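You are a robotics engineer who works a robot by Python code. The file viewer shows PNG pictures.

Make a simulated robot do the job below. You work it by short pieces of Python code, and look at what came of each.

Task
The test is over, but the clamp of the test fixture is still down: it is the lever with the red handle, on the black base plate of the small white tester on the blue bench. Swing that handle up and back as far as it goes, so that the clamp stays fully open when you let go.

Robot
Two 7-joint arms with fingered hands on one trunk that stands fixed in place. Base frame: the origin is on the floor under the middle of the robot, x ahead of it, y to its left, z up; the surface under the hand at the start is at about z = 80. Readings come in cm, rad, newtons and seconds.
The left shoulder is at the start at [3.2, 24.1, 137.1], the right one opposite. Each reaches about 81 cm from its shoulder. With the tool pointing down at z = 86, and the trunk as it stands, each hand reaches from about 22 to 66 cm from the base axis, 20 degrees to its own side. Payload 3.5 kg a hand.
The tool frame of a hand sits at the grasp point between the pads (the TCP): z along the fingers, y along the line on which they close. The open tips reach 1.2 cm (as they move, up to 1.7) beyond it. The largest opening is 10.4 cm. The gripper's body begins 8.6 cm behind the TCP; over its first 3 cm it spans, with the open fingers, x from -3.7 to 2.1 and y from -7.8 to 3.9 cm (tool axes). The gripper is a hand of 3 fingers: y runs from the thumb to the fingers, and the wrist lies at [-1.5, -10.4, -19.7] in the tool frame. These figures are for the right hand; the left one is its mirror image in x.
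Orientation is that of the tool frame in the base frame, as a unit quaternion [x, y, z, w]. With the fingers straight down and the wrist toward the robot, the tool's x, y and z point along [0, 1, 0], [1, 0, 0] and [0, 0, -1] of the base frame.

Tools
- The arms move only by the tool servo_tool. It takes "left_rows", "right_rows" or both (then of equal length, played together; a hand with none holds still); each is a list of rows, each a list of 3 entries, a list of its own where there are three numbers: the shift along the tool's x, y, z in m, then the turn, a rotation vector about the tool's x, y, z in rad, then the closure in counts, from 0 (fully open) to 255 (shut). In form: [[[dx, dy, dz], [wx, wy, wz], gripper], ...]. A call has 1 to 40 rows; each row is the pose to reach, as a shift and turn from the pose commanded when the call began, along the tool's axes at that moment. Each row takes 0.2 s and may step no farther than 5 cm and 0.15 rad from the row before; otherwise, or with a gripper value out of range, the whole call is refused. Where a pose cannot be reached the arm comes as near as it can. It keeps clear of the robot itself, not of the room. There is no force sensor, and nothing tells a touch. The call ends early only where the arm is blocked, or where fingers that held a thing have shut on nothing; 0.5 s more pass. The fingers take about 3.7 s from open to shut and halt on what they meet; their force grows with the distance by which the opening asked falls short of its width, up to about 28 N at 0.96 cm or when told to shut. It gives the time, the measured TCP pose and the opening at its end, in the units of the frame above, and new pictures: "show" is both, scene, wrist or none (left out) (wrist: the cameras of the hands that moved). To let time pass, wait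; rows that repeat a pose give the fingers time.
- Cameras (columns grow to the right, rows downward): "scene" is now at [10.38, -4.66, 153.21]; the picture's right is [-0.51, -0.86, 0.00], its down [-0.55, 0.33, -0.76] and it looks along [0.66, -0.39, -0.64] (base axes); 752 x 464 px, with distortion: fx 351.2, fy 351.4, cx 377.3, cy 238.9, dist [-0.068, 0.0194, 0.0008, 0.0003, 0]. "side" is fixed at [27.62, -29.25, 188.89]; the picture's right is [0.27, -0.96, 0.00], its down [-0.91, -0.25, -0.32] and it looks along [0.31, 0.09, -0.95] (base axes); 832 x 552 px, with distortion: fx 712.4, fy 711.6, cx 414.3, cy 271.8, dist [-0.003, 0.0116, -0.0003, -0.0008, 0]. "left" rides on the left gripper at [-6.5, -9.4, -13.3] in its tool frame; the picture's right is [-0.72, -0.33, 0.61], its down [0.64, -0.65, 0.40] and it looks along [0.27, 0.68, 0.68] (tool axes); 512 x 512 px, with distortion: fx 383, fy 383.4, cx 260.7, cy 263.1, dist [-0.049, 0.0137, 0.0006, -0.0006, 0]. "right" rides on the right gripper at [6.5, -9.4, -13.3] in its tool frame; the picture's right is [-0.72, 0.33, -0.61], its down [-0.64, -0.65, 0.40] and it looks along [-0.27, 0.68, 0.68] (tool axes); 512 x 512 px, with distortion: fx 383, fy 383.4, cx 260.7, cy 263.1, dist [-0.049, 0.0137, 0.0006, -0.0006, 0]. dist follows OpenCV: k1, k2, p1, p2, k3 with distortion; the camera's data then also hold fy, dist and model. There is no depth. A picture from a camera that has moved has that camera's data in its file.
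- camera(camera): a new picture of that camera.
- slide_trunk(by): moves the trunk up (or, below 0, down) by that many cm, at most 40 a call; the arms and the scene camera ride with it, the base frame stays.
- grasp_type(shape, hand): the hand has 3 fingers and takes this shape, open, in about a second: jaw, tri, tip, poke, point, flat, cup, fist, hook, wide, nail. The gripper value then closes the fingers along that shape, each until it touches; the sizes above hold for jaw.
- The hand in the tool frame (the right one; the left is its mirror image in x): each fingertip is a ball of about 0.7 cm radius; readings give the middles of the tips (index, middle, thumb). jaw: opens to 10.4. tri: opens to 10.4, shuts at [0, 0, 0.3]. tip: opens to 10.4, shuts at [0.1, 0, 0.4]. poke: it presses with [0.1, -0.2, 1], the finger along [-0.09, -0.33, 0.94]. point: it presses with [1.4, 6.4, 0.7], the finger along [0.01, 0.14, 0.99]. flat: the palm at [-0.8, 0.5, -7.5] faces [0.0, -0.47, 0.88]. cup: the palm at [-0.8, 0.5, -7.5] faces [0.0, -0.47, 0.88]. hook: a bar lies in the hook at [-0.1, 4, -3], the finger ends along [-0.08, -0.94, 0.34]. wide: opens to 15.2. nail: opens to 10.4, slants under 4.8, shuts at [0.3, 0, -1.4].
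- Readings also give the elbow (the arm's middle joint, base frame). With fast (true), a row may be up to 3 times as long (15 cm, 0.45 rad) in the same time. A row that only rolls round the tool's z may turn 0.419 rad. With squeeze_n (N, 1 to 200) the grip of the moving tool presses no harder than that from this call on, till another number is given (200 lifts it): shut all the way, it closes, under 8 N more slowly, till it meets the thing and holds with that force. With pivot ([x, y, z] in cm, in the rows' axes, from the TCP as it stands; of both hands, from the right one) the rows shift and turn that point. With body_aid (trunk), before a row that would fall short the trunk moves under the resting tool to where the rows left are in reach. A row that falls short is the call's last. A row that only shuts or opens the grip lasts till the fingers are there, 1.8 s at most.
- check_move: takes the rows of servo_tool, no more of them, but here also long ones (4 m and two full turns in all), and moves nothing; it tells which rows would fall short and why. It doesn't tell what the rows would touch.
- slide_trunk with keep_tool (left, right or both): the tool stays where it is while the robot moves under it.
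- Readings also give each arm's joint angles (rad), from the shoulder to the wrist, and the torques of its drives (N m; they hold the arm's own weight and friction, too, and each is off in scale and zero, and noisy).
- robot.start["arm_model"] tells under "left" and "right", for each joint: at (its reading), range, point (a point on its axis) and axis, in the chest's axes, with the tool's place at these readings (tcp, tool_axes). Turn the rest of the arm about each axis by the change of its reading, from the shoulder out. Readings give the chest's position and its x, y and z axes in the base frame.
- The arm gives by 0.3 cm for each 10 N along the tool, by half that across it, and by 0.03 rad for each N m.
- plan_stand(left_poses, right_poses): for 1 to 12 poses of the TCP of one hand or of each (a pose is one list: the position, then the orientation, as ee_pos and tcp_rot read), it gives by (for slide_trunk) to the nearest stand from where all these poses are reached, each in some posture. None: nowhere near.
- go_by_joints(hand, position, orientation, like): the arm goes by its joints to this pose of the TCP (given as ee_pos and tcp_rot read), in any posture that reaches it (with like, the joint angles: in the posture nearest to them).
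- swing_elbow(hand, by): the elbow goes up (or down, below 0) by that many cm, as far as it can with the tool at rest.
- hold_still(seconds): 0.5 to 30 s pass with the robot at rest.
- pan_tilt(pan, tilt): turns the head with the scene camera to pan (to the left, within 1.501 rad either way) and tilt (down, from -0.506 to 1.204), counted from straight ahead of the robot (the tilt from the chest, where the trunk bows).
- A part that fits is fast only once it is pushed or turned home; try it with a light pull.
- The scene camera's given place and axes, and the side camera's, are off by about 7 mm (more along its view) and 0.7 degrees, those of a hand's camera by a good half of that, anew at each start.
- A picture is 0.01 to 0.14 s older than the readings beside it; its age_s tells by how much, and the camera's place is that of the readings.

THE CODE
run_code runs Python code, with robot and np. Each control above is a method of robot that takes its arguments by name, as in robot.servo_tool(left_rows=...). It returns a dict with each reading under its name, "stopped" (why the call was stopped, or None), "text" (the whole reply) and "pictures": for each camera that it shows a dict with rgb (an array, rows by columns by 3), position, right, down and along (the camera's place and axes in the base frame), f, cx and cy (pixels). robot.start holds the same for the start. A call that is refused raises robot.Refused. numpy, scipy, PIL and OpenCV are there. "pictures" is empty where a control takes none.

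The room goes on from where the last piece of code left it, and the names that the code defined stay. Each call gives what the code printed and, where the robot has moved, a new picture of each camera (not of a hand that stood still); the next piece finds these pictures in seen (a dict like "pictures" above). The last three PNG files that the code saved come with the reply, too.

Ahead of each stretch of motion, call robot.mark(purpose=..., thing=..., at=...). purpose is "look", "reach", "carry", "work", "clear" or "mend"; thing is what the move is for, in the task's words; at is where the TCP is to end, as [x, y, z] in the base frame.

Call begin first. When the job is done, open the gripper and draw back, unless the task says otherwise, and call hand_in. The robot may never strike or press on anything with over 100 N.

Request:
begin()

```text
The code runs in /workdir/runs/start0.
time: 0.0
left_ee_pos: [45.34, -3.44, 125.75]
left_tcp_rot: [0.706, 0.708, 0.0, 0.0]
left_width: 10.35
left_shape: jaw
left_fingertips: [[-0.61, 5.87, 0.32], [1.08, 5.86, 0.4], [-0.05, -5.83, 0.2]]
left_joint angles: [1.862, 0.159, -1.573, 1.744, 1.183, -1.576, 1.585]
left_joint torques: [12.96, 1.18, 5.65, -2.04, -0.51, 0.11, 0.09]
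left_elbow: [32.32, 26.01, 145.01]
right_ee_pos: [36.5, -37.94, 129.69]
right_tcp_rot: [0.707, 0.707, 0.001, 0.0]
right_width: 10.34
right_shape: jaw
right_fingertips: [[0.62, 5.82, 0.28], [-1.15, 5.96, 0.42], [0.07, -5.85, 0.21]]
right_joint angles: [0.361, 1.459, 0.229, 2.251, 1.431, -1.569, 0.651]
right_joint torques: [6.21, 8.64, 4.79, -0.27, -0.25, 0.54, -0.08]
right_elbow: [6.57, -54.07, 135.64]
trunk travel left (down, up): [-46.6, 28.8]
chest position: [1.27, -0.06, 137.19]
chest axes: [[0.9994, 0.0, -0.0332], [0.0, 1.0, 0.0], [0.0332, 0.0, 0.9994]]
head pan, tilt: [-0.536, 0.7]
at 0 s; pictures: scene, right, left, side
```

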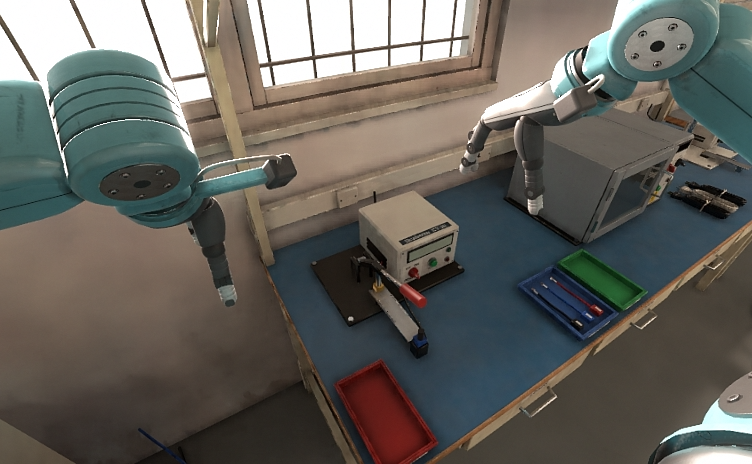

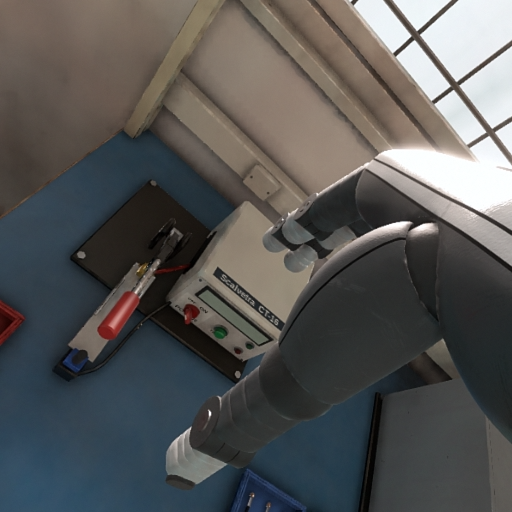

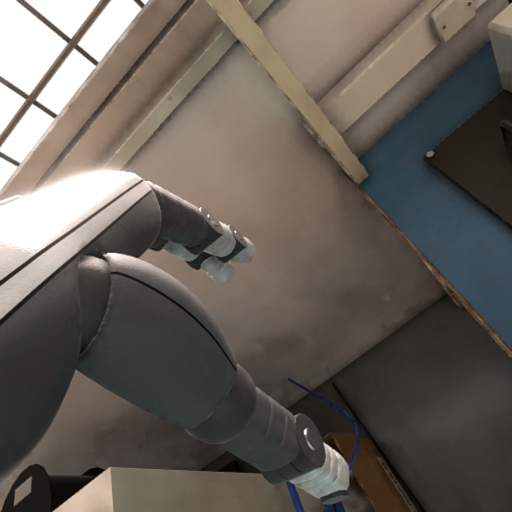

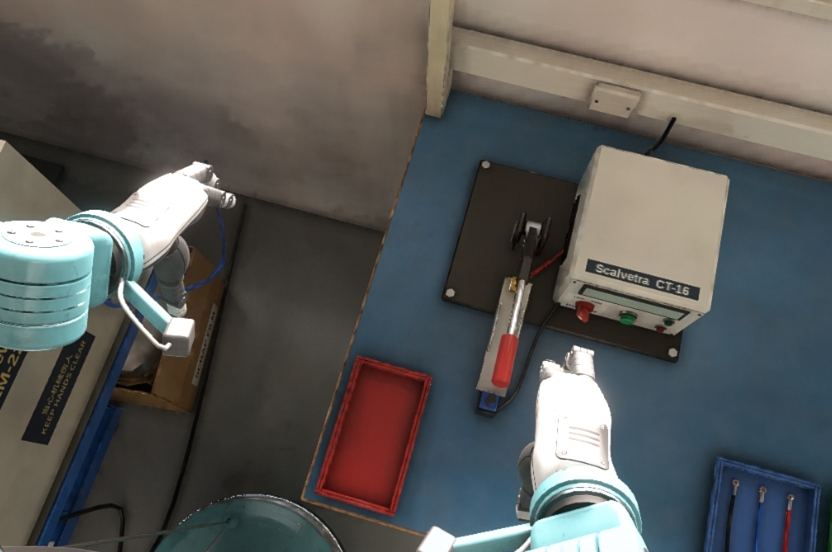

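```python
from PIL import Image
import cv2
S=robot.start
print(S.keys())
P=S['pictures']
for k,p in P.items():
    print(k,{a:b for a,b in p.items() if a!='rgb'})
def crop(p,box,s,name):
    im=Image.fromarray(p['rgb']).crop(box)
    im=im.resize((im.width*s,im.height*s),Image.BICUBIC); im.save(name)
crop(P['scene'],(330,230,450,370),7,'a.png')
crop(P['side'],(450,190,590,430),5,'b.png')
crop(P['right'],(40,190,220,400),5,'c.png')
print(S['arm_model'])
```

```text
dict_keys(['stopped', 'text', 'time', 'left_ee_pos', 'left_tcp_rot', 'left_width', 'left_shape', 'left_fingertips', 'left_joint angles', 'left_joint torques', 'left_elbow', 'right_ee_pos', 'right_tcp_rot', 'right_width', 'right_shape', 'right_fingertips', 'right_joint angles', 'right_joint torques', 'right_elbow', 'trunk travel left (down, up)', 'chest position', 'chest axes', 'head pan, tilt', 'pictures', 'arm_model'])
scene {'position': array([ 10.38,  -4.66, 153.21]), 'right': array([-0.5107, -0.8597,  0.    ]), 'down': array([-0.5539,  0.329 , -0.7648]), 'along': array([ 0.6576, -0.3906, -0.6442]), 'f': 351.2, 'cx': 377.3, 'cy': 238.9, 'fy': 351.4, 'dist': array([-0.068 ,  0.0194,  0.0008,  0.0003,  0.    ]), 'model': 'radial', 'age_s': 0.039}
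right {'position': array([ 27.06, -31.55, 142.99]), 'right': array([ 0.3268, -0.7181,  0.6143]), 'down': array([-0.6531, -0.6415, -0.4025]), 'along': array([ 0.6832, -0.2697, -0.6786]), 'f': 383.0, 'cx': 260.7, 'cy': 263.1, 'fy': 383.4, 'dist': array([-0.049 ,  0.0137,  0.0006, -0.0006,  0.    ]), 'model': 'radial', 'age_s': 0.042}
left {'position': array([ 35.74,  -9.94, 138.93]), 'right': array([-0.3255, -0.7195, -0.6135]), 'down': array([-0.6529,  0.6403, -0.4046]), 'along': array([ 0.684 ,  0.2689, -0.6782]), 'f': 383.0, 'cx': 260.7, 'cy': 263.1, 'fy': 383.4, 'dist': array([-0.049 ,  0.0137,  0.0006, -0.0006,  0.    ]), 'model': 'radial', 'age_s': 0.022}
side {'position': array([ 27.62, -29.25, 188.89]), 'right': array([ 0.2693, -0.9631,  0.    ]), 'down': array([-0.9118, -0.2549, -0.3218]), 'along': array([ 0.3099,  0.0867, -0.9468]), 'f': 712.4, 'cx': 414.3, 'cy': 271.8, 'fy': 711.6, 'dist': array([-0.003 ,  0.0116, -0.0003, -0.0008,  0.    ]), 'model': 'radial', 'age_s': 0.055}
{'left': {'at': [1.86244, 0.15865, -1.57184, 1.74323, 1.18351, -1.57551, 1.58528], 'range': [[-1.15192, 2.96706], [-0.40143, 2.56563], [-2.56563, 2.56563], [0.03491, 2.51327], [-2.86234, 2.86234], [-2.00713, 2.00713], [-3.00197, 3.00197]], 'point': [[2.0, 17.35, 0.0], [2.0, 24.05, 0.0], [10.56, 25.48, 2.57], [30.96, 25.98, 8.69], [33.6, 17.03, 9.47], [33.35, -1.9, 9.37], [36.81, -1.9, 5.09]], 'axis': [[0.0, -1.0, 0.0], [-0.2875, 0.0, 0.9578], [-0.9458, -0.1579, -0.2838], [0.2873, 0.0011, -0.9578], [0.0129, 0.9999, 0.005], [-0.7783, 0.0132, -0.6278], [-0.6278, -0.0006, 0.7783]], 'slides': [False, False, False, False, False, False, False], 'tcp': [44.44, -3.4, -10.0], 'tool_axes': [[-0.0014, 1.0, -0.0003], [0.9995, 0.0014, 0.033], [0.033, -0.0003, -0.9995]]}, 'right': {'at': [0.36216, 1.45857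, 0.22881, 2.25217, 1.43169, -1.56853, 0.65101], 'range': [[-1.15192, 2.96706], [-0.40143, 2.56563], [-2.56563, 2.56563], [0.03491, 2.51327], [-2.86234, 2.86234], [-2.00713, 2.00713], [-3.00197, 3.00197]], 'point': [[2.0, -17.35, 0.0], [2.0, -24.05, 0.0], [2.36, -33.04, -0.95], [5.58, -54.1, -1.56], [12.7, -50.96, 3.64], [24.45, -39.48, 13.07], [27.9, -39.48, 8.79]], 'axis': [[0.0, -1.0, 0.0], [-0.9352, 0.0, -0.3542], [0.0397, -0.9937, -0.1048], [-0.555, -0.1091, 0.8247], [0.6204, 0.6062, 0.4977], [0.4719, -0.7953, 0.3805], [0.6279, 0.0002, -0.7783]], 'slides': [False, False, False, False, False, False, False], 'tcp': [35.54, -37.97, -6.3], 'tool_axes': [[-0.0003, 1.0, 0.0], [0.9995, 0.0003, 0.0331], [0.0331, 0.0, -0.9995]]}}
at 0 s; pictures: a.png, b.png, c.png
```

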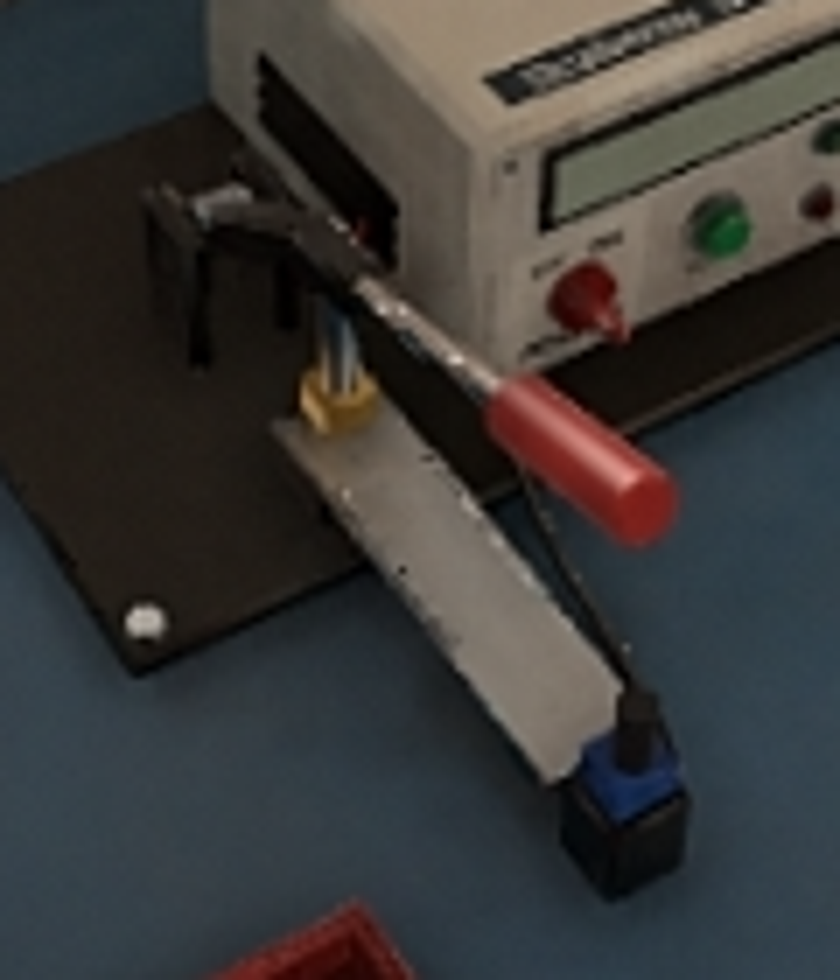

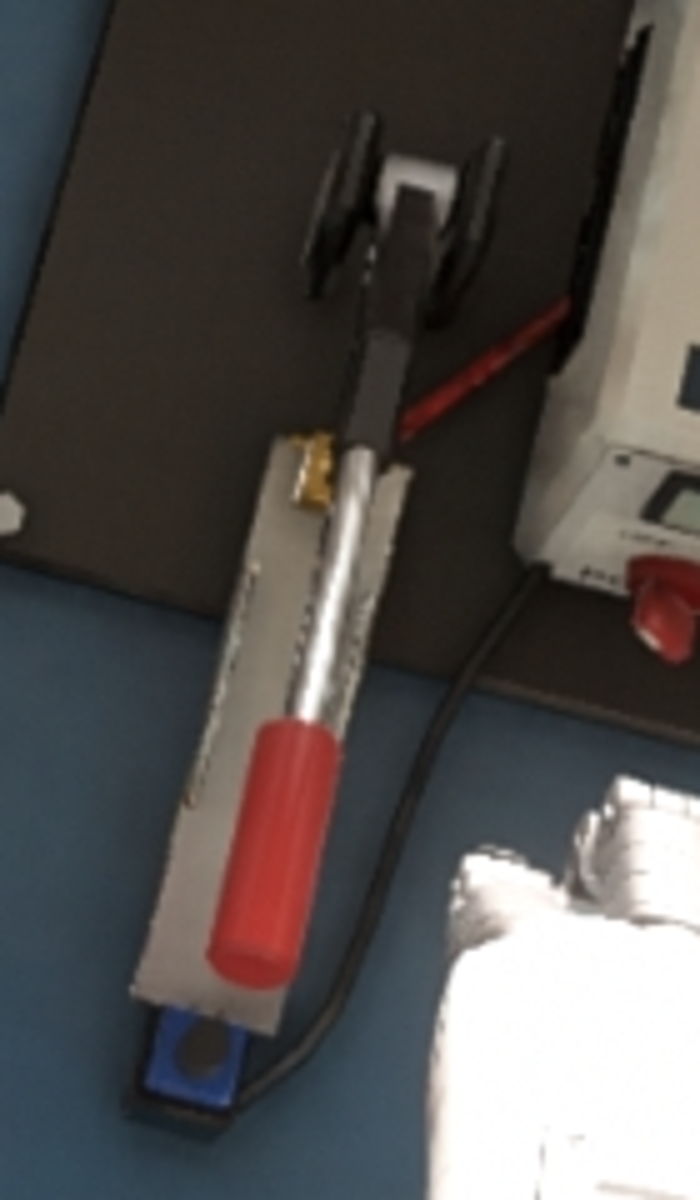

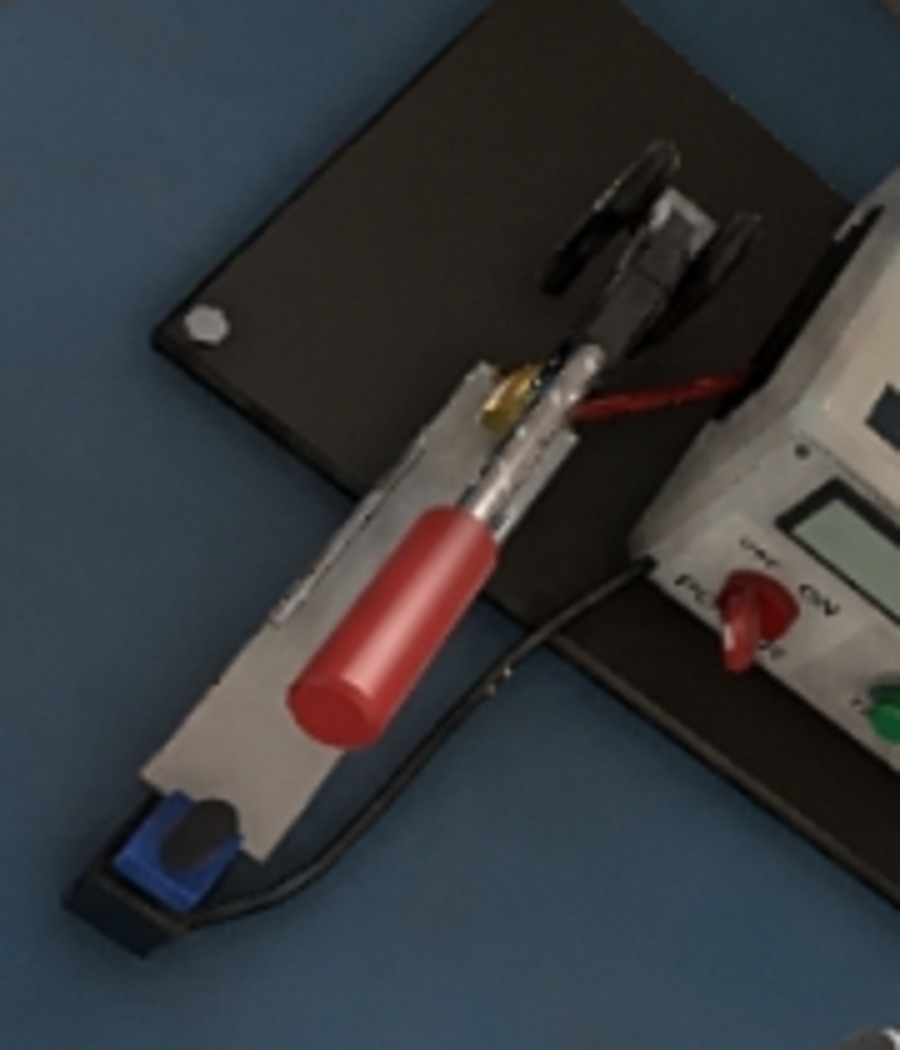

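```python
def ray(p,uv):
    K=np.array([[p['f'],0,p['cx']],[0,p['fy'],p['cy']],[0,0,1]])
    n=cv2.undistortPoints(np.array([[uv]],float),K,np.array(p['dist']))[0,0]
    d=n[0]*p['right']+n[1]*p['down']+p['along']
    return np.array(p['position'],float),d/np.linalg.norm(d)
def proj(p,X):
    X=np.atleast_2d(X)-p['position']
    c=np.stack([X@p['right'],X@p['down'],X@p['along']],1)
    K=np.array([[p['f'],0,p['cx']],[0,p['fy'],p['cy']],[0,0,1]])
    return cv2.projectPoints(c,np.zeros(3),np.zeros(3),K,np.array(p['dist']))[0][:,0]
def tri(obs):
    A=np.zeros((3,3));b=np.zeros(3)
    rs=[ray(p,uv) for p,uv in obs]
    for o,d in rs:
        M=np.eye(3)-np.outer(d,d);A+=M;b+=M@o
    X=np.linalg.solve(A,b)
    return X,[round(float(np.linalg.norm(np.cross(X-o,d))),2) for o,d in rs]
def onz(p,uv,z):
    o,d=ray(p,uv);return o+d*(z-o[2])/d[2]
cs=lambda u,v:(330+(u+.5)/7-.5,230+(v+.5)/7-.5)
cd=lambda u,v:(450+(u+.5)/5-.5,190+(v+.5)/5-.5)
cr=lambda u,v:(40+(u+.5)/5-.5,190+(v+.5)/5-.5)
pts={'end':((648,508),(253,965),(333,712)),'hstart':((512,402),(300,733),(462,530)),'rod':((362,285),(360,450),(592,352)),'piv':((222,205),(418,185),(683,220)),
'bolt':((146,620),(3,513),(207,323)),'knob':((637,698),(203,1045),(208,823)),'barc':((545,785),(132,993),(140,775)),'barc2':((272,425),(277,438),(483,362))}
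for k,(a,b,c) in pts.items():
    X,e=tri([(P['scene'],cs(*a)),(P['side'],cd(*b)),(P['right'],cr(*c))])
    print(k,X.round(1),e, tri([(P['scene'],cs(*a)),(P['side'],cd(*b))])[0].round(1), tri([(P['scene'],cs(*a)),(P['right'],cr(*c))])[0].round(1))
for k,(a,b,c) in {'tFL':((397,250),(570,280),(201,272)),'tBL':((359,209),(599,146),(246,201))}.items():
    print(k,tri([(P['scene'],a),(P['side'],b),(P['right'],c)]))
print(tri([(P['scene'],(459,227)),(P['side'],(711,309))]))
```

```text
end [ 45.9 -35.8  97.9] [0.63, 0.21, 0.58] [ 45.7 -35.8  97.6] [ 46.1 -36.   97.5]
hstart [ 52.6 -35.7  96.2] [0.67, 0.22, 0.64] [ 52.5 -35.7  95.7] [ 52.9 -35.9  95.7]
rod [ 61.7 -35.7  93.6] [0.71, 0.3, 0.58] [ 61.6 -35.7  93. ] [ 61.8 -35.9  93.3]
piv [ 72.1 -35.8  88.8] [0.7, 0.28, 0.54] [ 72.2 -35.9  88.1] [ 72.  -35.9  88.8]
bolt [ 60.7 -26.1  82.5] [0.72, 0.33, 0.6] [ 60.5 -26.1  82. ] [ 60.8 -26.3  82.1]
knob [ 45.  -35.6  89.7] [0.58, 0.3, 0.56] [ 44.7 -35.5  89.7] [ 45.4 -36.   88.9]
barc [ 46.9 -33.7  84.2] [0.71, 0.39, 0.64] [ 46.5 -33.6  84.2] [ 47.2 -34.1  83.4]
barc2 [ 64.6 -33.7  84.7] [0.71, 0.26, 0.69] [ 64.6 -33.7  84.1] [ 65.1 -33.9  84.1]
tFL (array([ 62.85130115, -41.53482552,  96.40732832]), [0.46, 0.36, 0.71])
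tBL (array([ 84.0636826 , -41.8072537 ,  95.66678632]), [0.69, 0.28, 0.45])
(array([ 63.94216255, -61.79077189,  94.29629142]), [0.54, 0.54])
at 0 s; pictures: none, as the robot has not moved
```

```python
from scipy.spatial.transform import Rotation as Rot
print('bench back', tri([(P['scene'],(267,266)),(P['side'],(425,116)),(P['right'],(123,130))]))
print('bolt back', tri([(P['scene'],(314.5,262.5)),(P['side'],(485.5,164.5)),(P['right'],(153,183)),(P['left'],(430,154))]))
print('box', tri([(P['scene'],(348,196)),(P['side'],(613,102)),(P['right'],(260,182)),(P['left'],(454,15))]))
print('bolt FR', tri([(P['scene'],(460,267)),(P['side'],(673,352)),(P['right'],(238,374))]))
print('bench front', onz(P['side'],(302,498),80.5))
def Rhand(pitch,yaw=0):
    a=np.radians(pitch)
    z=np.array([np.cos(a),0,-np.sin(a)]);y=np.array([0,-1.,0]);x=np.cross(y,z)
    return Rot.from_euler('z',yaw,degrees=True).as_matrix()@np.stack([x,y,z],1)
piv=np.array([72.1,-35.8,88.8])
def arc(th,r=24.3): 
    t=np.radians(th);return piv+r*np.array([-np.cos(t),0,np.sin(t)])
def pose(p,R): return list(map(float,p))+list(map(float,Rot.from_matrix(R).as_quat()))
for th in (20,60,90,100,110,120,130,140):
    for pit in (0,20,40):
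        r=robot.plan_stand(right_poses=[pose(arc(th),Rhand(pit))])
        print(th,pit,arc(th).round(1),r['text'][:200].replace('\n',' | '))
```

```text
bench back (array([ 90.47166651, -13.97022138,  81.48038085]), [0.69, 0.41, 0.57])
bolt back (array([ 83.76369171, -26.11908606,  82.71507182]), [0.98, 0.29, 0.35, 0.66])
box (array([ 92.58382938, -42.32036395,  95.08280249]), [0.86, 0.02, 0.42, 0.46])
bolt FR (array([ 60.26548446, -60.98520226,  83.21092713]), [0.9, 0.35, 0.76])
bench front [ 25.30145959 -12.98860499  80.5       ]
20 0 [ 49.3 -35.8  97.1] by: -10.0
20 20 [ 49.3 -35.8  97.1] by: -10.0
20 40 [ 49.3 -35.8  97.1] by: 0.0
60 0 [ 59.9 -35.8 109.8] by: 0.0
60 20 [ 59.9 -35.8 109.8] by: 0.0
60 40 [ 59.9 -35.8 109.8] by: 0.0
90 0 [ 72.1 -35.8 113.1] by: -20.0
90 20 [ 72.1 -35.8 113.1] by: -20.0
90 40 [ 72.1 -35.8 113.1] by: -30.0
100 0 [ 76.3 -35.8 112.7] by: -30.0
100 20 [ 76.3 -35.8 112.7] by: -40.0
100 40 [ 76.3 -35.8 112.7] by: -30.0
110 0 [ 80.4 -35.8 111.6] by: -40.0
110 20 [ 80.4 -35.8 111.6] by: -40.0
110 40 [ 80.4 -35.8 111.6] by: None
120 0 [ 84.2 -35.8 109.8] by: -40.0
120 20 [ 84.2 -35.8 109.8] by: -40.0
120 40 [ 84.2 -35.8 109.8] by: None
130 0 [ 87.7 -35.8 107.4] by: -40.0
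130 20 [ 87.7 -35.8 107.4] by: None
130 40 [ 87.7 -35.8 107.4] by: None
140 0 [ 90.7 -35.8 104.4] by: None
140 20 [ 90.7 -35.8 104.4] by: None
140 40 [ 90.7 -35.8 104.4] by: None
at 0 s; pictures: scene, side
```

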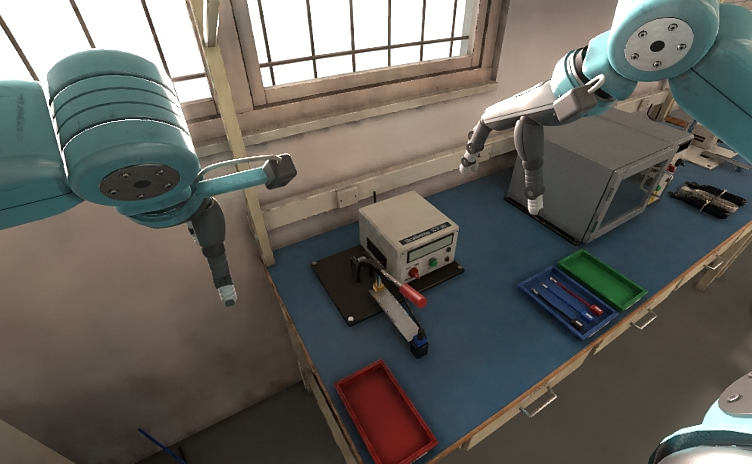

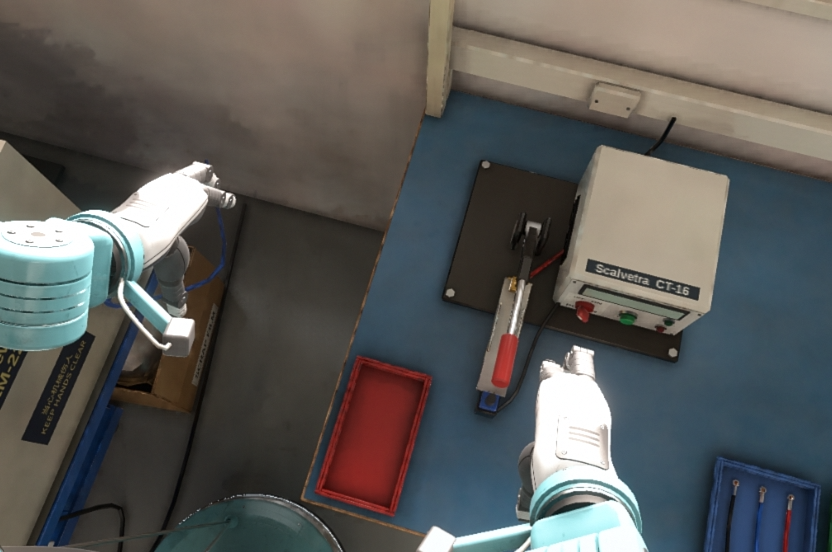

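```python
def cur(r,h='right'): return np.array(r[h+'_ee_pos'],float),Rot.from_quat(r[h+'_tcp_rot']).as_matrix()
def row(p0,R0,p,R,g):
    return [list(map(float,R0.T@(np.array(p)-p0)/100)),list(map(float,Rot.from_matrix(R0.T@R).as_rotvec())),int(g)]
p0,R0=cur(S)
for th in (70,80,90,100,110,120,130):
    rows=[row(p0,R0,arc(20),Rhand(40),0)]+[row(p0,R0,arc(t),Rhand(40-(t-20)*0.3),0) for t in range(30,th+1,10)]
    r=robot.check_move(right_rows=rows)
    print(th,r['text'][:900]);print()
print(r.keys())
```

```text
70 every row is in reach
right fingertips at the last pose, as now bent (base frame): [[64.3, -41.7, 112.0], [63.7, -41.8, 110.4], [63.9, -30.0, 111.5]]

80 every row is in reach
right fingertips at the last pose, as now bent (base frame): [[68.4, -41.6, 113.1], [67.8, -41.7, 111.5], [68.0, -29.9, 112.6]]

90 every row is in reach
right fingertips at the last pose, as now bent (base frame): [[72.6, -41.6, 113.5], [72.1, -41.7, 111.9], [72.3, -29.9, 113.0]]

100 every row is in reach
right fingertips at the last pose, as now bent (base frame): [[76.8, -41.6, 113.2], [76.4, -41.7, 111.5], [76.5, -29.9, 112.6]]

110 right hand would fall short: row 10 (row 10: joint 7 at its end (1 is at the shoulder); short by 3.6 cm and 0.052 rad; the last pose is in reach with the trunk moved by -20.0 cm; with body_aid the robot looks for a place from which the rows are in reach)
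right fingertips at the last pose, as now bent (base frame): [[80.8, -41.6, 112.1], [80.5, -41.7, 110.4], [80.6, -29.9, 111.5]]

120 right hand would fall short: row 10, 11 (row 10: joint 7 at its end (1 is at the shoulder); short by 3.6 cm and 0.052 rad; the last pose is in reach with the trunk moved by -30.0 cm; with body_aid the robot looks for a place from which the rows are in reach)
right fingertips at the last pose, as now bent (base frame): [[84.6, -41.6, 110.3], [84.4, -41.7, 108.6], [84.4, -29.9, 109.7]]

130 right hand would fall short: row 10, 11, 12 (row 10: joint 7 at its end (1 is at the shoulder); short by 3.6 cm and 0.052 rad; the last pose is in reach with the trunk moved by -40.0 cm; with body_aid the robot looks for a place from which the rows are in reach)
right fingertips at the last pose, as now bent (base frame): [[88.1, -41.6, 107.9], [88.0, -41.7, 106.2], [87.9, -29.9, 107.3]]

dict_keys(['stopped', 'text', 'right hand would fall short', 'right fingertips at the last pose, as now bent (base frame)', 'pictures'])
at 0 s; pictures: scene, side
```

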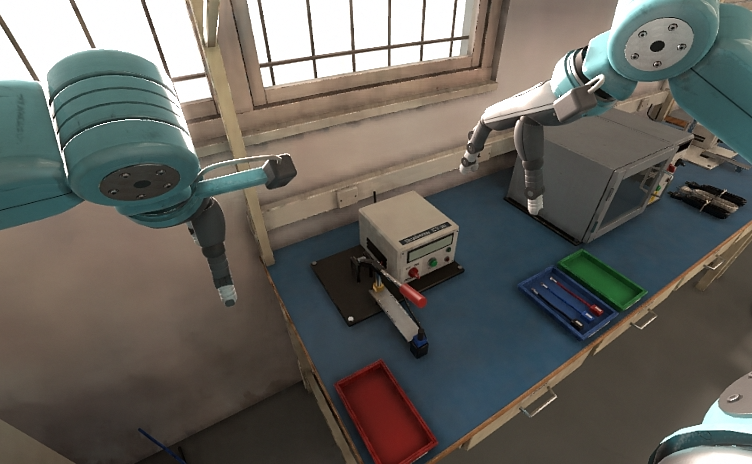

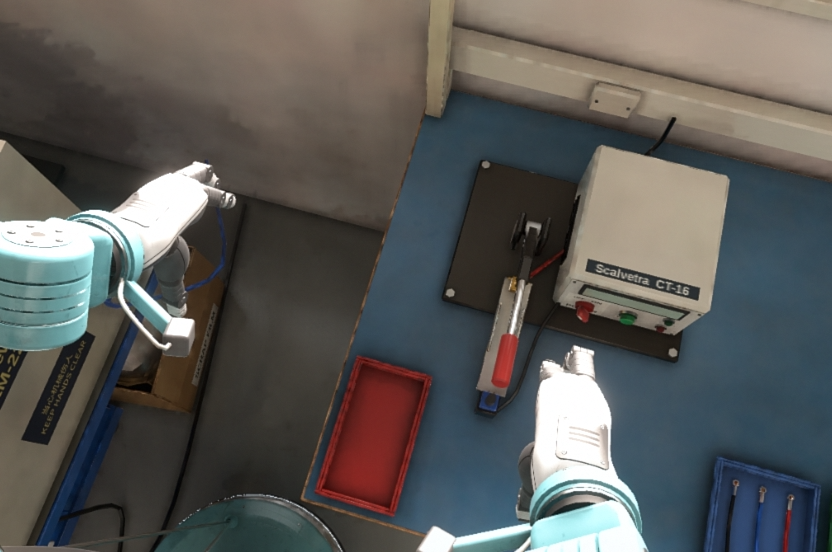

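```python
import re,time
Wt=np.array([-1.5,-10.4,-19.7])
def need(w):
    R=Rhand(20);p=np.array(w)-R@Wt
    t=robot.check_move(right_rows=[row(p0,R0,p,R,0)])['text']
    if 'every row' in t: return 0
    m=re.search(r'trunk moved by (-?[\d.]+)',t)
    if m: return float(m.group(1))
    if 'posture' in t and 'is in reach' in t and 'lean' not in t: return 0.1
    return None
t0=time.time()
for z in (80,95,110):
    print(z,[(x,need([x,-25,z])) for x in range(40,80,2)],time.time()-t0)
```

```text
80 [(40, -15.0), (42, -20.0), (44, -20.0), (46, -20.0), (48, -25.0), (50, -25.0), (52, -25.0), (54, -30.0), (56, -30.0), (58, -30.0), (60, -35.0), (62, -35.0), (64, -40.0), (66, -40.0), (68, -45.0), (70, -45.0), (72, -45.0), (74, -45.0), (76, None), (78, None)] 16.64870858192444
95 [(40, None), (42, None), (44, -10.0), (46, -10.0), (48, -10.0), (50, -15.0), (52, -15.0), (54, -20.0), (56, -20.0), (58, -25.0), (60, -25.0), (62, -30.0), (64, -30.0), (66, -35.0), (68, -40.0), (70, -45.0), (72, -45.0), (74, -40.0), (76, -45.0), (78, None)] 31.50010371208191
110 [(40, 0), (42, 0), (44, 0), (46, 0), (48, 0), (50, 0), (52, 0), (54, 0), (56, -10.0), (58, -15.0), (60, -20.0), (62, -25.0), (64, -30.0), (66, -35.0), (68, -40.0), (70, -35.0), (72, -40.0), (74, None), (76, None), (78, None)] 42.60242033004761
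at 0 s; pictures: scene, side
```

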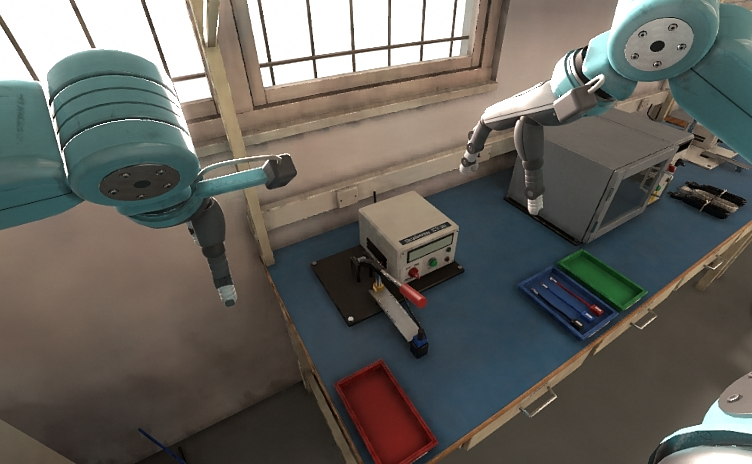

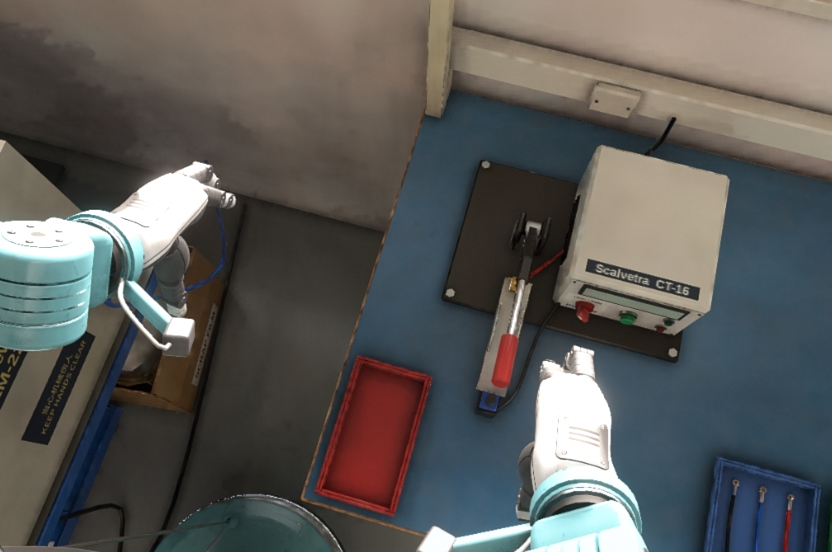

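```python
from scipy.optimize import least_squares
def fk(q,cp,cR,h='right'):
    m=S['arm_model'][h];R=np.eye(3);t=np.zeros(3);J=[]
    for i in range(7):
        a=np.array(m['axis'][i]);a=a/np.linalg.norm(a);pt=np.array(m['point'][i])
        J.append(cp+cR@(R@pt+t))
        Ri=Rot.from_rotvec(a*(q[i]-m['at'][i])).as_matrix()
        t=t+R@(pt-Ri@pt);R=R@Ri
    return cp+cR@(R@np.array(m['tcp'])+t),cR@R@np.array(m['tool_axes']).T,J
cp0=np.array(S['chest position']);cR0=np.array(S['chest axes']).T
q0=np.array(S['right_joint angles'])
print(fk(q0,cp0,cR0)[:2])
rng=np.array(S['arm_model']['right']['range'])
def ik(p,R,cp,cR,qi,ez):
    def f(q):
        a,B,J=fk(q,cp,cR)
        return np.r_[a-p,30*Rot.from_matrix(R.T@B).as_rotvec(),0.1*(J[3][2]-ez)]
    s=least_squares(f,np.clip(qi,rng[:,0]+.01,rng[:,1]-.01),bounds=(rng[:,0],rng[:,1]))
    return s.x,np.linalg.norm(s.fun[:6]),fk(s.x,cp,cR)[2][3]
cp1=np.array([9,0,107.2]);cR1=Rot.from_euler('y',0.2).as_matrix()
for sg in (1,-1):
  for pit in (30,45,60):
    best=None
    for j5 in (-2,0,2):
        for j7 in (-2,0,2):
            q,e,el=ik(np.array([48,-35.8,135]),Rhand(pit),cp0,cR0,np.r_[q0[:4],j5,sg*1.2,j7],128)
            if best is None or e<best[1]-1e-3: best=(q,e,el)
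    print(sg,pit,best[0].round(2),round(best[1],2),best[2].round(0))
    if pit==45:
        q=best[0]
        for th in range(20,131,15):
            q,e,el=ik(arc(th),Rhand(45-(th-20)*.3),cp1,cR1,q,100)
            print('    ',th,q.round(2),round(e,2),el.round(0))
print(tri([(P['side'],(2,140)),(P['left'],(110,467))]))
crop(P['side'],(0,100,280,552),2,'a.png');crop(P['left'],(0,380,512,512),2,'b.png')
```

```text
(array([ 36.58684827, -38.08251199, 129.69266229]), array([[ 1.33699034e-03,  9.99997706e-01, -1.15819671e-03],
       [ 9.99999051e-01, -1.33748666e-03, -4.55758674e-04],
       [-4.47334008e-04, -1.15758634e-03, -9.99998451e-01]]))
1 30 [-1.15  2.    1.4   2.35 -2.47  1.89 -0.21] 0.07 [ 17. -50. 142.]
1 45 [ 1.   -0.4   0.31  2.19  2.07  1.75 -2.37] 0.06 [ 28. -13. 123.]
     20 [ 0.82 -0.4   0.26  2.51  2.19  1.77 -2.38] 0.16 [ 30. -13.  86.]
     35 [ 1.02 -0.4   0.27  2.4   2.15  1.76 -2.38] 0.13 [ 33. -13.  90.]
     50 [ 1.17 -0.4   0.3   2.23  2.15  1.69 -2.3 ] 0.09 [ 36. -13.  93.]
     65 [ 1.27 -0.4   0.36  2.02  2.17  1.55 -2.17] 0.05 [ 37. -13.  96.]
     80 [ 1.36 -0.4   0.44  1.78  2.17  1.36 -2.01] 0.03 [ 38. -13.  98.]
     95 [ 1.44 -0.4   0.55  1.51  2.13  1.12 -1.85] 0.0 [ 39. -14. 100.]
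     110 [ 1.45 -0.26  0.47  1.2   2.14  0.97 -1.54] 0.0 [ 40. -18. 100.]
     125 [ 1.48  0.02  0.01  0.79  2.32  0.92 -1.  ] 0.02 [ 41. -25. 101.]
1 60 [ 1.15 -0.4   0.36  1.99  1.88  1.84 -2.51] 0.01 [ 30. -13. 127.]
-1 30 [-1.15  2.    1.4   2.35 -2.47  1.89 -0.21] 0.07 [ 17. -50. 142.]
-1 45 [ 1.   -0.4   0.31  2.19 -1.07 -1.75  0.77] 0.06 [ 28. -13. 123.]
     20 [ 0.82 -0.4   0.26  2.51 -0.95 -1.76  0.76] 0.16 [ 30. -13.  86.]
     35 [ 1.02 -0.4   0.27  2.4  -1.   -1.76  0.76] 0.13 [ 33. -13.  90.]
     50 [ 1.17 -0.4   0.31  2.23 -0.99 -1.69  0.85] 0.09 [ 36. -13.  93.]
     65 [ 1.27 -0.4   0.36  2.02 -0.97 -1.55  0.98] 0.05 [ 37. -13.  96.]
     80 [ 1.36 -0.4   0.44  1.78 -0.97 -1.36  1.13] 0.03 [ 38. -13.  98.]
     95 [ 1.44 -0.4   0.55  1.51 -1.01 -1.12  1.29] 0.0 [ 39. -14. 100.]
     110 [ 1.45 -0.26  0.47  1.2  -1.   -0.98  1.6 ] 0.0 [ 40. -18. 100.]
     125 [ 1.48  0.02  0.01  0.79 -0.82 -0.92  2.14] 0.02 [ 41. -25. 101.]
-1 60 [ 1.15 -0.4   0.36  1.99 -1.26 -1.84  0.64] 0.01 [ 30. -13. 127.]
(array([ 57.54420134,  33.73053132, 107.62022543]), [0.42, 0.42])
at 0 s; pictures: a.png, b.png
```

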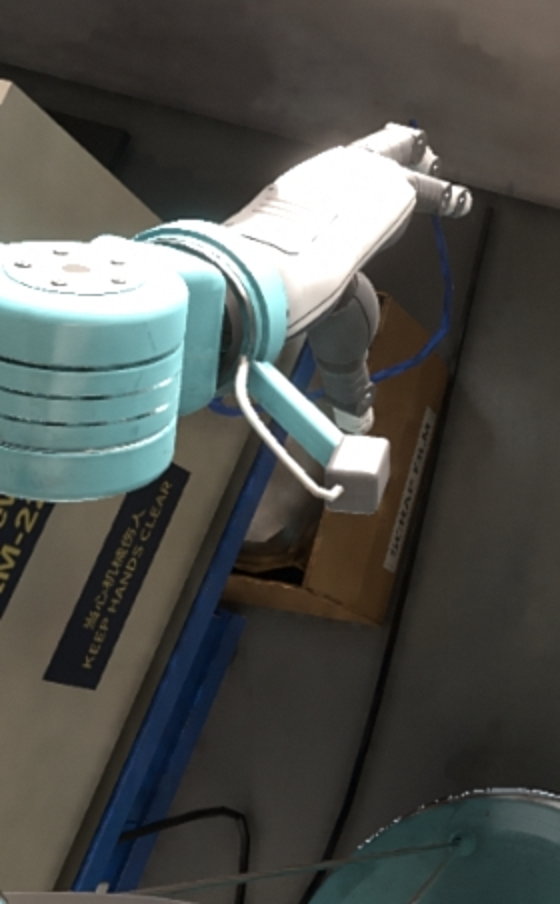

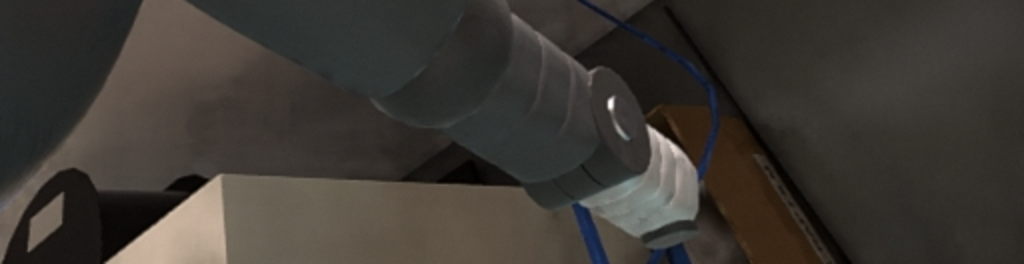

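```python
robot.mark(purpose='look',thing='room under the left arm, before lowering the trunk',at=[float(v) for v in p0])
r=robot.pan_tilt(pan=0.95,tilt=0.8)
PL=r['pictures']['scene']
print(PL['position'],proj(PL,np.array([[57.5,33.7,107.6],[38,33.7,107.6],[20,33.7,107.6],[38,26,118]])))
```

```text
[  7.56   7.02 152.33] [[506.84438799 211.88347346]
 [431.74897092 255.955404  ]
 [341.14090935 308.66051833]
 [477.77918645 239.95910156]]
at 2 s; pictures: scene, side
```

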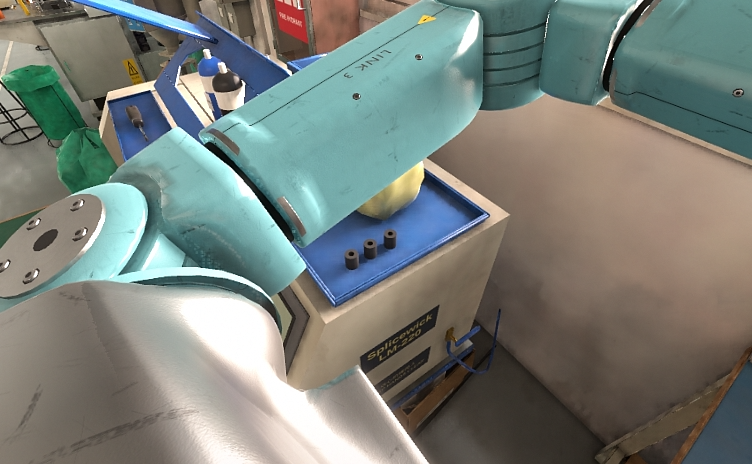

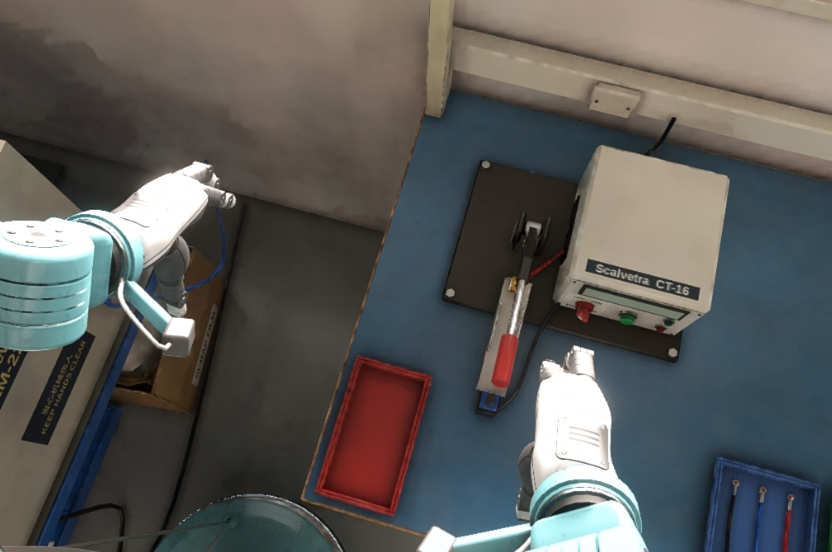

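```python
print(onz(PL,(509,214),107.6),onz(PL,(328,323),107.6),onz(PL,(370,258),108.5))
def Rg(e,phi,rho,sgn=1):
    # e: handle elevation, phi: hand pitch relative to handle axis, rho: roll about handle axis
    e=np.radians(e);z=np.array([np.cos(e),0,-np.sin(e)]);y=np.array([0,1.*sgn,0]);x=np.cross(y,z)
    return np.stack([x,y,z],1)@Rot.from_euler('z',rho,degrees=True).as_matrix()@Rot.from_euler('y',phi*sgn,degrees=True).as_matrix()
cp1=np.array([6.5,0,112.2]);cR1=Rot.from_euler('y',0.15).as_matrix()
for rho in (0,20,-20):
    print('rho',rho)
    q=q0.copy()
    q,e,el=ik(p0-[0,0,25],R0,cp1,cR1,q,111);print(q.round(2),el.round(0))
    for th in list(range(20,131,15))+[130]:
        el_=th-5;pit=40-(th-20)*.25
        R=Rg(el_,pit-el_,rho)
        q,e,el=ik(arc(th),R,cp1,cR1,q,108)
        print('    ',th,q.round(2),round(e,2),'elbow',el.round(0),'wrist',(arc(th)+R@Wt).round(0),'cam',(arc(th)+R@[6.5,-9.4,-13.3]).round(0))
    rows=[row(p0,R0,arc(t)+[-5.3,0,25],Rg(t-5,40-(t-20)*.25-(t-5),rho),0) for t in range(20,131,5)]
    print(robot.check_move(right_rows=rows)['text'][:300])
```

```text
[ 57.35586642  33.04452723 107.6       ] [ 17.16989358  32.72015379 107.6       ] [ 28.77699733  38.76742401 108.5       ]
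rho 0
[-0.9   1.4   1.66  2.4   1.56 -1.53  0.66] [  6. -54. 111.]
     20 [-0.47  1.4   0.69  2.07  1.97 -0.75 -1.69] 0.0 elbow [  8. -54. 108.] wrist [ 35. -46. 111.] cam [ 35. -45. 101.]
     35 [ 0.17  1.42  0.22  1.99  1.95 -0.85 -1.62] 0.0 elbow [ 11. -54. 108.] wrist [ 37. -46. 116.] cam [ 38. -45. 105.]
     50 [-1.15  1.68  1.52  1.84  2.14 -0.73 -1.73] 0.02 elbow [ 14. -54. 113.] wrist [ 41. -46. 119.] cam [ 42. -45. 109.]
     65 [-1.15  1.84  1.56  1.63  2.19 -0.73 -1.81] 0.02 elbow [ 19. -52. 115.] wrist [ 45. -46. 122.] cam [ 47. -45. 112.]
     80 [-1.15  2.02  1.53  1.36  2.31 -0.72 -1.99] 0.03 elbow [ 24. -50. 116.] wrist [ 51. -46. 122.] cam [ 53. -45. 112.]
     95 [-1.15  2.24  1.43  1.    2.59 -0.73 -2.3 ] 0.03 elbow [ 29. -46. 117.] wrist [ 56. -46. 122.] cam [ 59. -45. 112.]
     110 [-1.15  2.45  1.27  0.69  2.86 -0.74 -2.52] 2.32 elbow [ 33. -41. 118.] wrist [ 62. -46. 119.] cam [ 66. -45. 109.]
     125 [-1.15  2.5   1.19  0.71  2.86 -0.59 -2.51] 7.52 elbow [ 34. -40. 118.] wrist [ 67. -46. 115.] cam [ 72. -45. 106.]
     130 [-1.15  2.51  1.17  0.73  2.86 -0.53 -2.51] 9.27 elbow [ 34. -40. 118.] wrist [ 69. -46. 113.] cam [ 73. -45. 104.]
right hand would fall short: row 20, 21, 22, 23 (row 20: the arm is stretched; short by 2.2 cm and 0.017 rad; no clear posture reaches the last pose from here; with body_aid the robot looks for a place from which the rows are in reach)
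right fingertips at the last pose, as now bent (base frame): [[8
rho 20
[-0.9   1.4   1.66  2.4   1.56 -1.53  0.66] [  6. -54. 111.]
     20 [-0.76  1.37  0.84  2.01  2.46 -0.57 -1.96] 0.0 elbow [  7. -54. 108.] wrist [ 34. -49. 107.] cam [ 34. -45.  98.]
     35 [-0.42  1.4   0.69  2.04  2.08 -0.55 -1.51] 0.0 elbow [  9. -54. 108.] wrist [ 35. -47. 112.] cam [ 36. -43. 103.]
     50 [-1.15  1.6   1.46  1.99  1.88 -0.45 -1.23] 0.02 elbow [ 12. -54. 113.] wrist [ 38. -45. 117.] cam [ 40. -41. 107.]
     65 [-1.15  1.78  1.53  1.84  1.62 -0.5  -1.03] 0.02 elbow [ 17. -53. 114.] wrist [ 43. -43. 120.] cam [ 45. -40. 110.]
     80 [-1.15  1.98  1.54  1.63  1.51 -0.51 -1.03] 0.02 elbow [ 22. -51. 116.] wrist [ 48. -41. 122.] cam [ 51. -40. 112.]
     95 [-1.15  2.18  1.48  1.35  1.57 -0.45 -1.22] 0.02 elbow [ 27. -47. 117.] wrist [ 54. -39. 122.] cam [ 57. -40. 112.]
     110 [-1.15  2.4   1.31  0.98  2.03 -0.35 -1.73] 0.02 elbow [ 32. -42. 118.] wrist [ 60. -39. 120.] cam [ 63. -40. 110.]
     125 [-1.15  2.57  1.03  0.75  2.86 -0.27 -2.48] 2.62 elbow [ 35. -38. 118.] wrist [ 65. -39. 116.] cam [ 69. -41. 107.]
     130 [-1.15  2.57  1.01  0.78  2.86 -0.24 -2.5 ] 4.47 elbow [ 35. -38. 117.] wrist [ 67. -39. 115.] cam [ 71. -41. 105.]
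right hand would fall short: row 22, 23 (row 22: the arm is stretched; short by 0.5 cm and 0.017 rad; no clear posture reaches the last pose from here; with body_aid the robot looks for a place from which the rows are in reach)
right fingertips at the last pose, as now bent (base frame): [[84.2, -30
rho -20
[-0.9   1.4   1.66  2.4   1.56 -1.53  0.66] [  6. -54. 111.]
     20 [ 0.11  1.43  0.2   2.14  1.64 -0.99 -1.57] 0.0 elbow [ 11. -54. 108.] wrist [ 36. -42. 114.] cam [ 36. -45. 104.]
     35 [-1.15  1.63  1.51  1.96  1.97 -0.94 -1.81] 0.02 elbow [ 13. -54. 113.] wrist [ 39. -44. 118.] cam [ 39. -46. 108.]
     50 [-1.15  1.78  1.58  1.7   2.17 -1.02 -2.01] 0.02 elbow [ 17. -53. 114.] wrist [ 43. -47. 122.] cam [ 44. -48. 112.]
     65 [-1.15  1.96  1.59  1.36  2.36 -1.09 -2.23] 0.03 elbow [ 22. -51. 116.] wrist [ 49. -49. 124.] cam [ 50. -49. 114.]
     80 [-1.15  2.2   1.52  0.91  2.6  -1.2  -2.48] 0.04 elbow [ 28. -47. 117.] wrist [ 55. -50. 124.] cam [ 57. -50. 114.]
     95 [-1.15  2.44  1.37  0.5   2.86 -1.28 -2.64] 2.59 elbow [ 33. -41. 118.] wrist [ 61. -52. 122.] cam [ 64. -50. 112.]
     110 [-1.15  2.46  1.37  0.56  2.86 -1.1  -2.59] 8.23 elbow [ 33. -41. 118.] wrist [ 67. -52. 118.] cam [ 70. -49. 108.]
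     125 [-1.15  2.46  1.33  0.66  2.86 -0.87 -2.52] 13.67 elbow [ 33. -41. 118.] wrist [ 71. -52. 112.] cam [ 75. -48. 104.]
     130 [-1.15  2.46  1.3   0.7   2.86 -0.79 -2.49] 15.38 elbow [ 33. -41. 118.] wrist [ 73. -52. 110.] cam [ 76. -48. 102.]
right hand would fall short: row 16, 17, 18, 19, 20, 21, 22, 23 (row 16: the arm is stretched; short by 2.2 cm and 0.035 rad; no clear posture reaches the last pose from here; with body_aid the robot looks for a place from which the rows are in reach)
right fingertips at the last pose, as now bent (
at 2 s; pictures: scene, side
```

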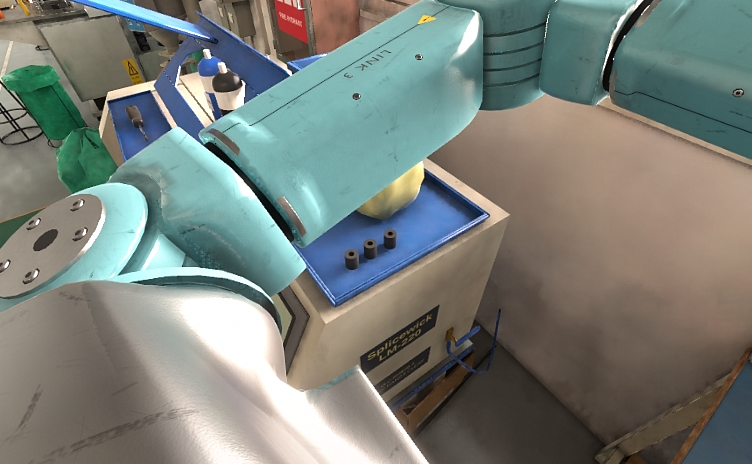

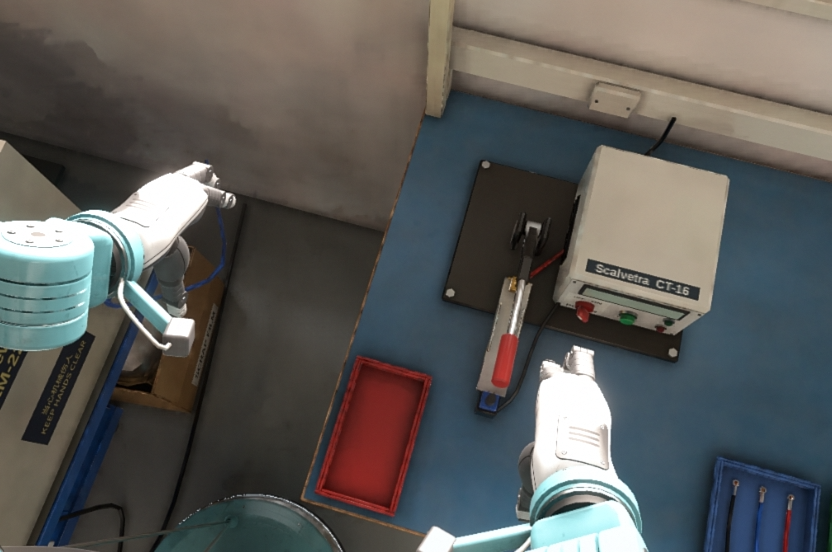

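```python
robot.mark(purpose='reach',thing='red handle of the clamp',at=[36.5,-37.9,104.7])
r=robot.slide_trunk(by=-25)
print(r['text'])
bow=np.arcsin(-r['chest axes'][0][2])
r=robot.pan_tilt(pan=-0.62,tilt=float(0.5-bow))
P1=r['pictures']['scene']
```

```text
time: 5.5
left_ee_pos: [45.25, -3.47, 100.81]
left_tcp_rot: [0.707, 0.707, 0.0, 0.002]
left_width: 10.35
left_shape: jaw
left_fingertips: [[-0.61, 5.87, 0.32], [1.08, 5.86, 0.4], [-0.05, -5.83, 0.2]]
left_joint angles: [1.719, 0.087, -1.223, 1.95, 0.953, -2.012, 1.592]
left_joint torques: [11.69, 0.39, 5.24, -0.79, -0.55, 0.26, 0.06]
left_elbow: [39.69, 23.95, 110.84]
right_ee_pos: [36.47, -37.95, 104.68]
right_tcp_rot: [0.707, 0.707, 0.001, 0.002]
right_width: 10.38
right_shape: jaw
right_fingertips: [[0.62, 5.82, 0.28], [-1.15, 5.96, 0.42], [0.07, -5.85, 0.21]]
right_joint angles: [0.384, 1.22, 0.654, 2.419, 1.473, -1.904, 0.641]
right_joint torques: [5.23, 8.25, 3.46, -0.43, -0.17, 0.51, -0.11]
right_elbow: [13.32, -53.09, 103.55]
trunk travel left (down, up): [-21.6, 53.8]
chest position: [7.34, -0.05, 112.25]
chest axes: [[0.9788, 0.0, -0.2048], [0.0, 1.0, 0.0001], [0.2048, -0.0001, 0.9788]]
head pan, tilt: [0.949, 0.799]
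at 8 s; pictures: scene, right, left, side
```

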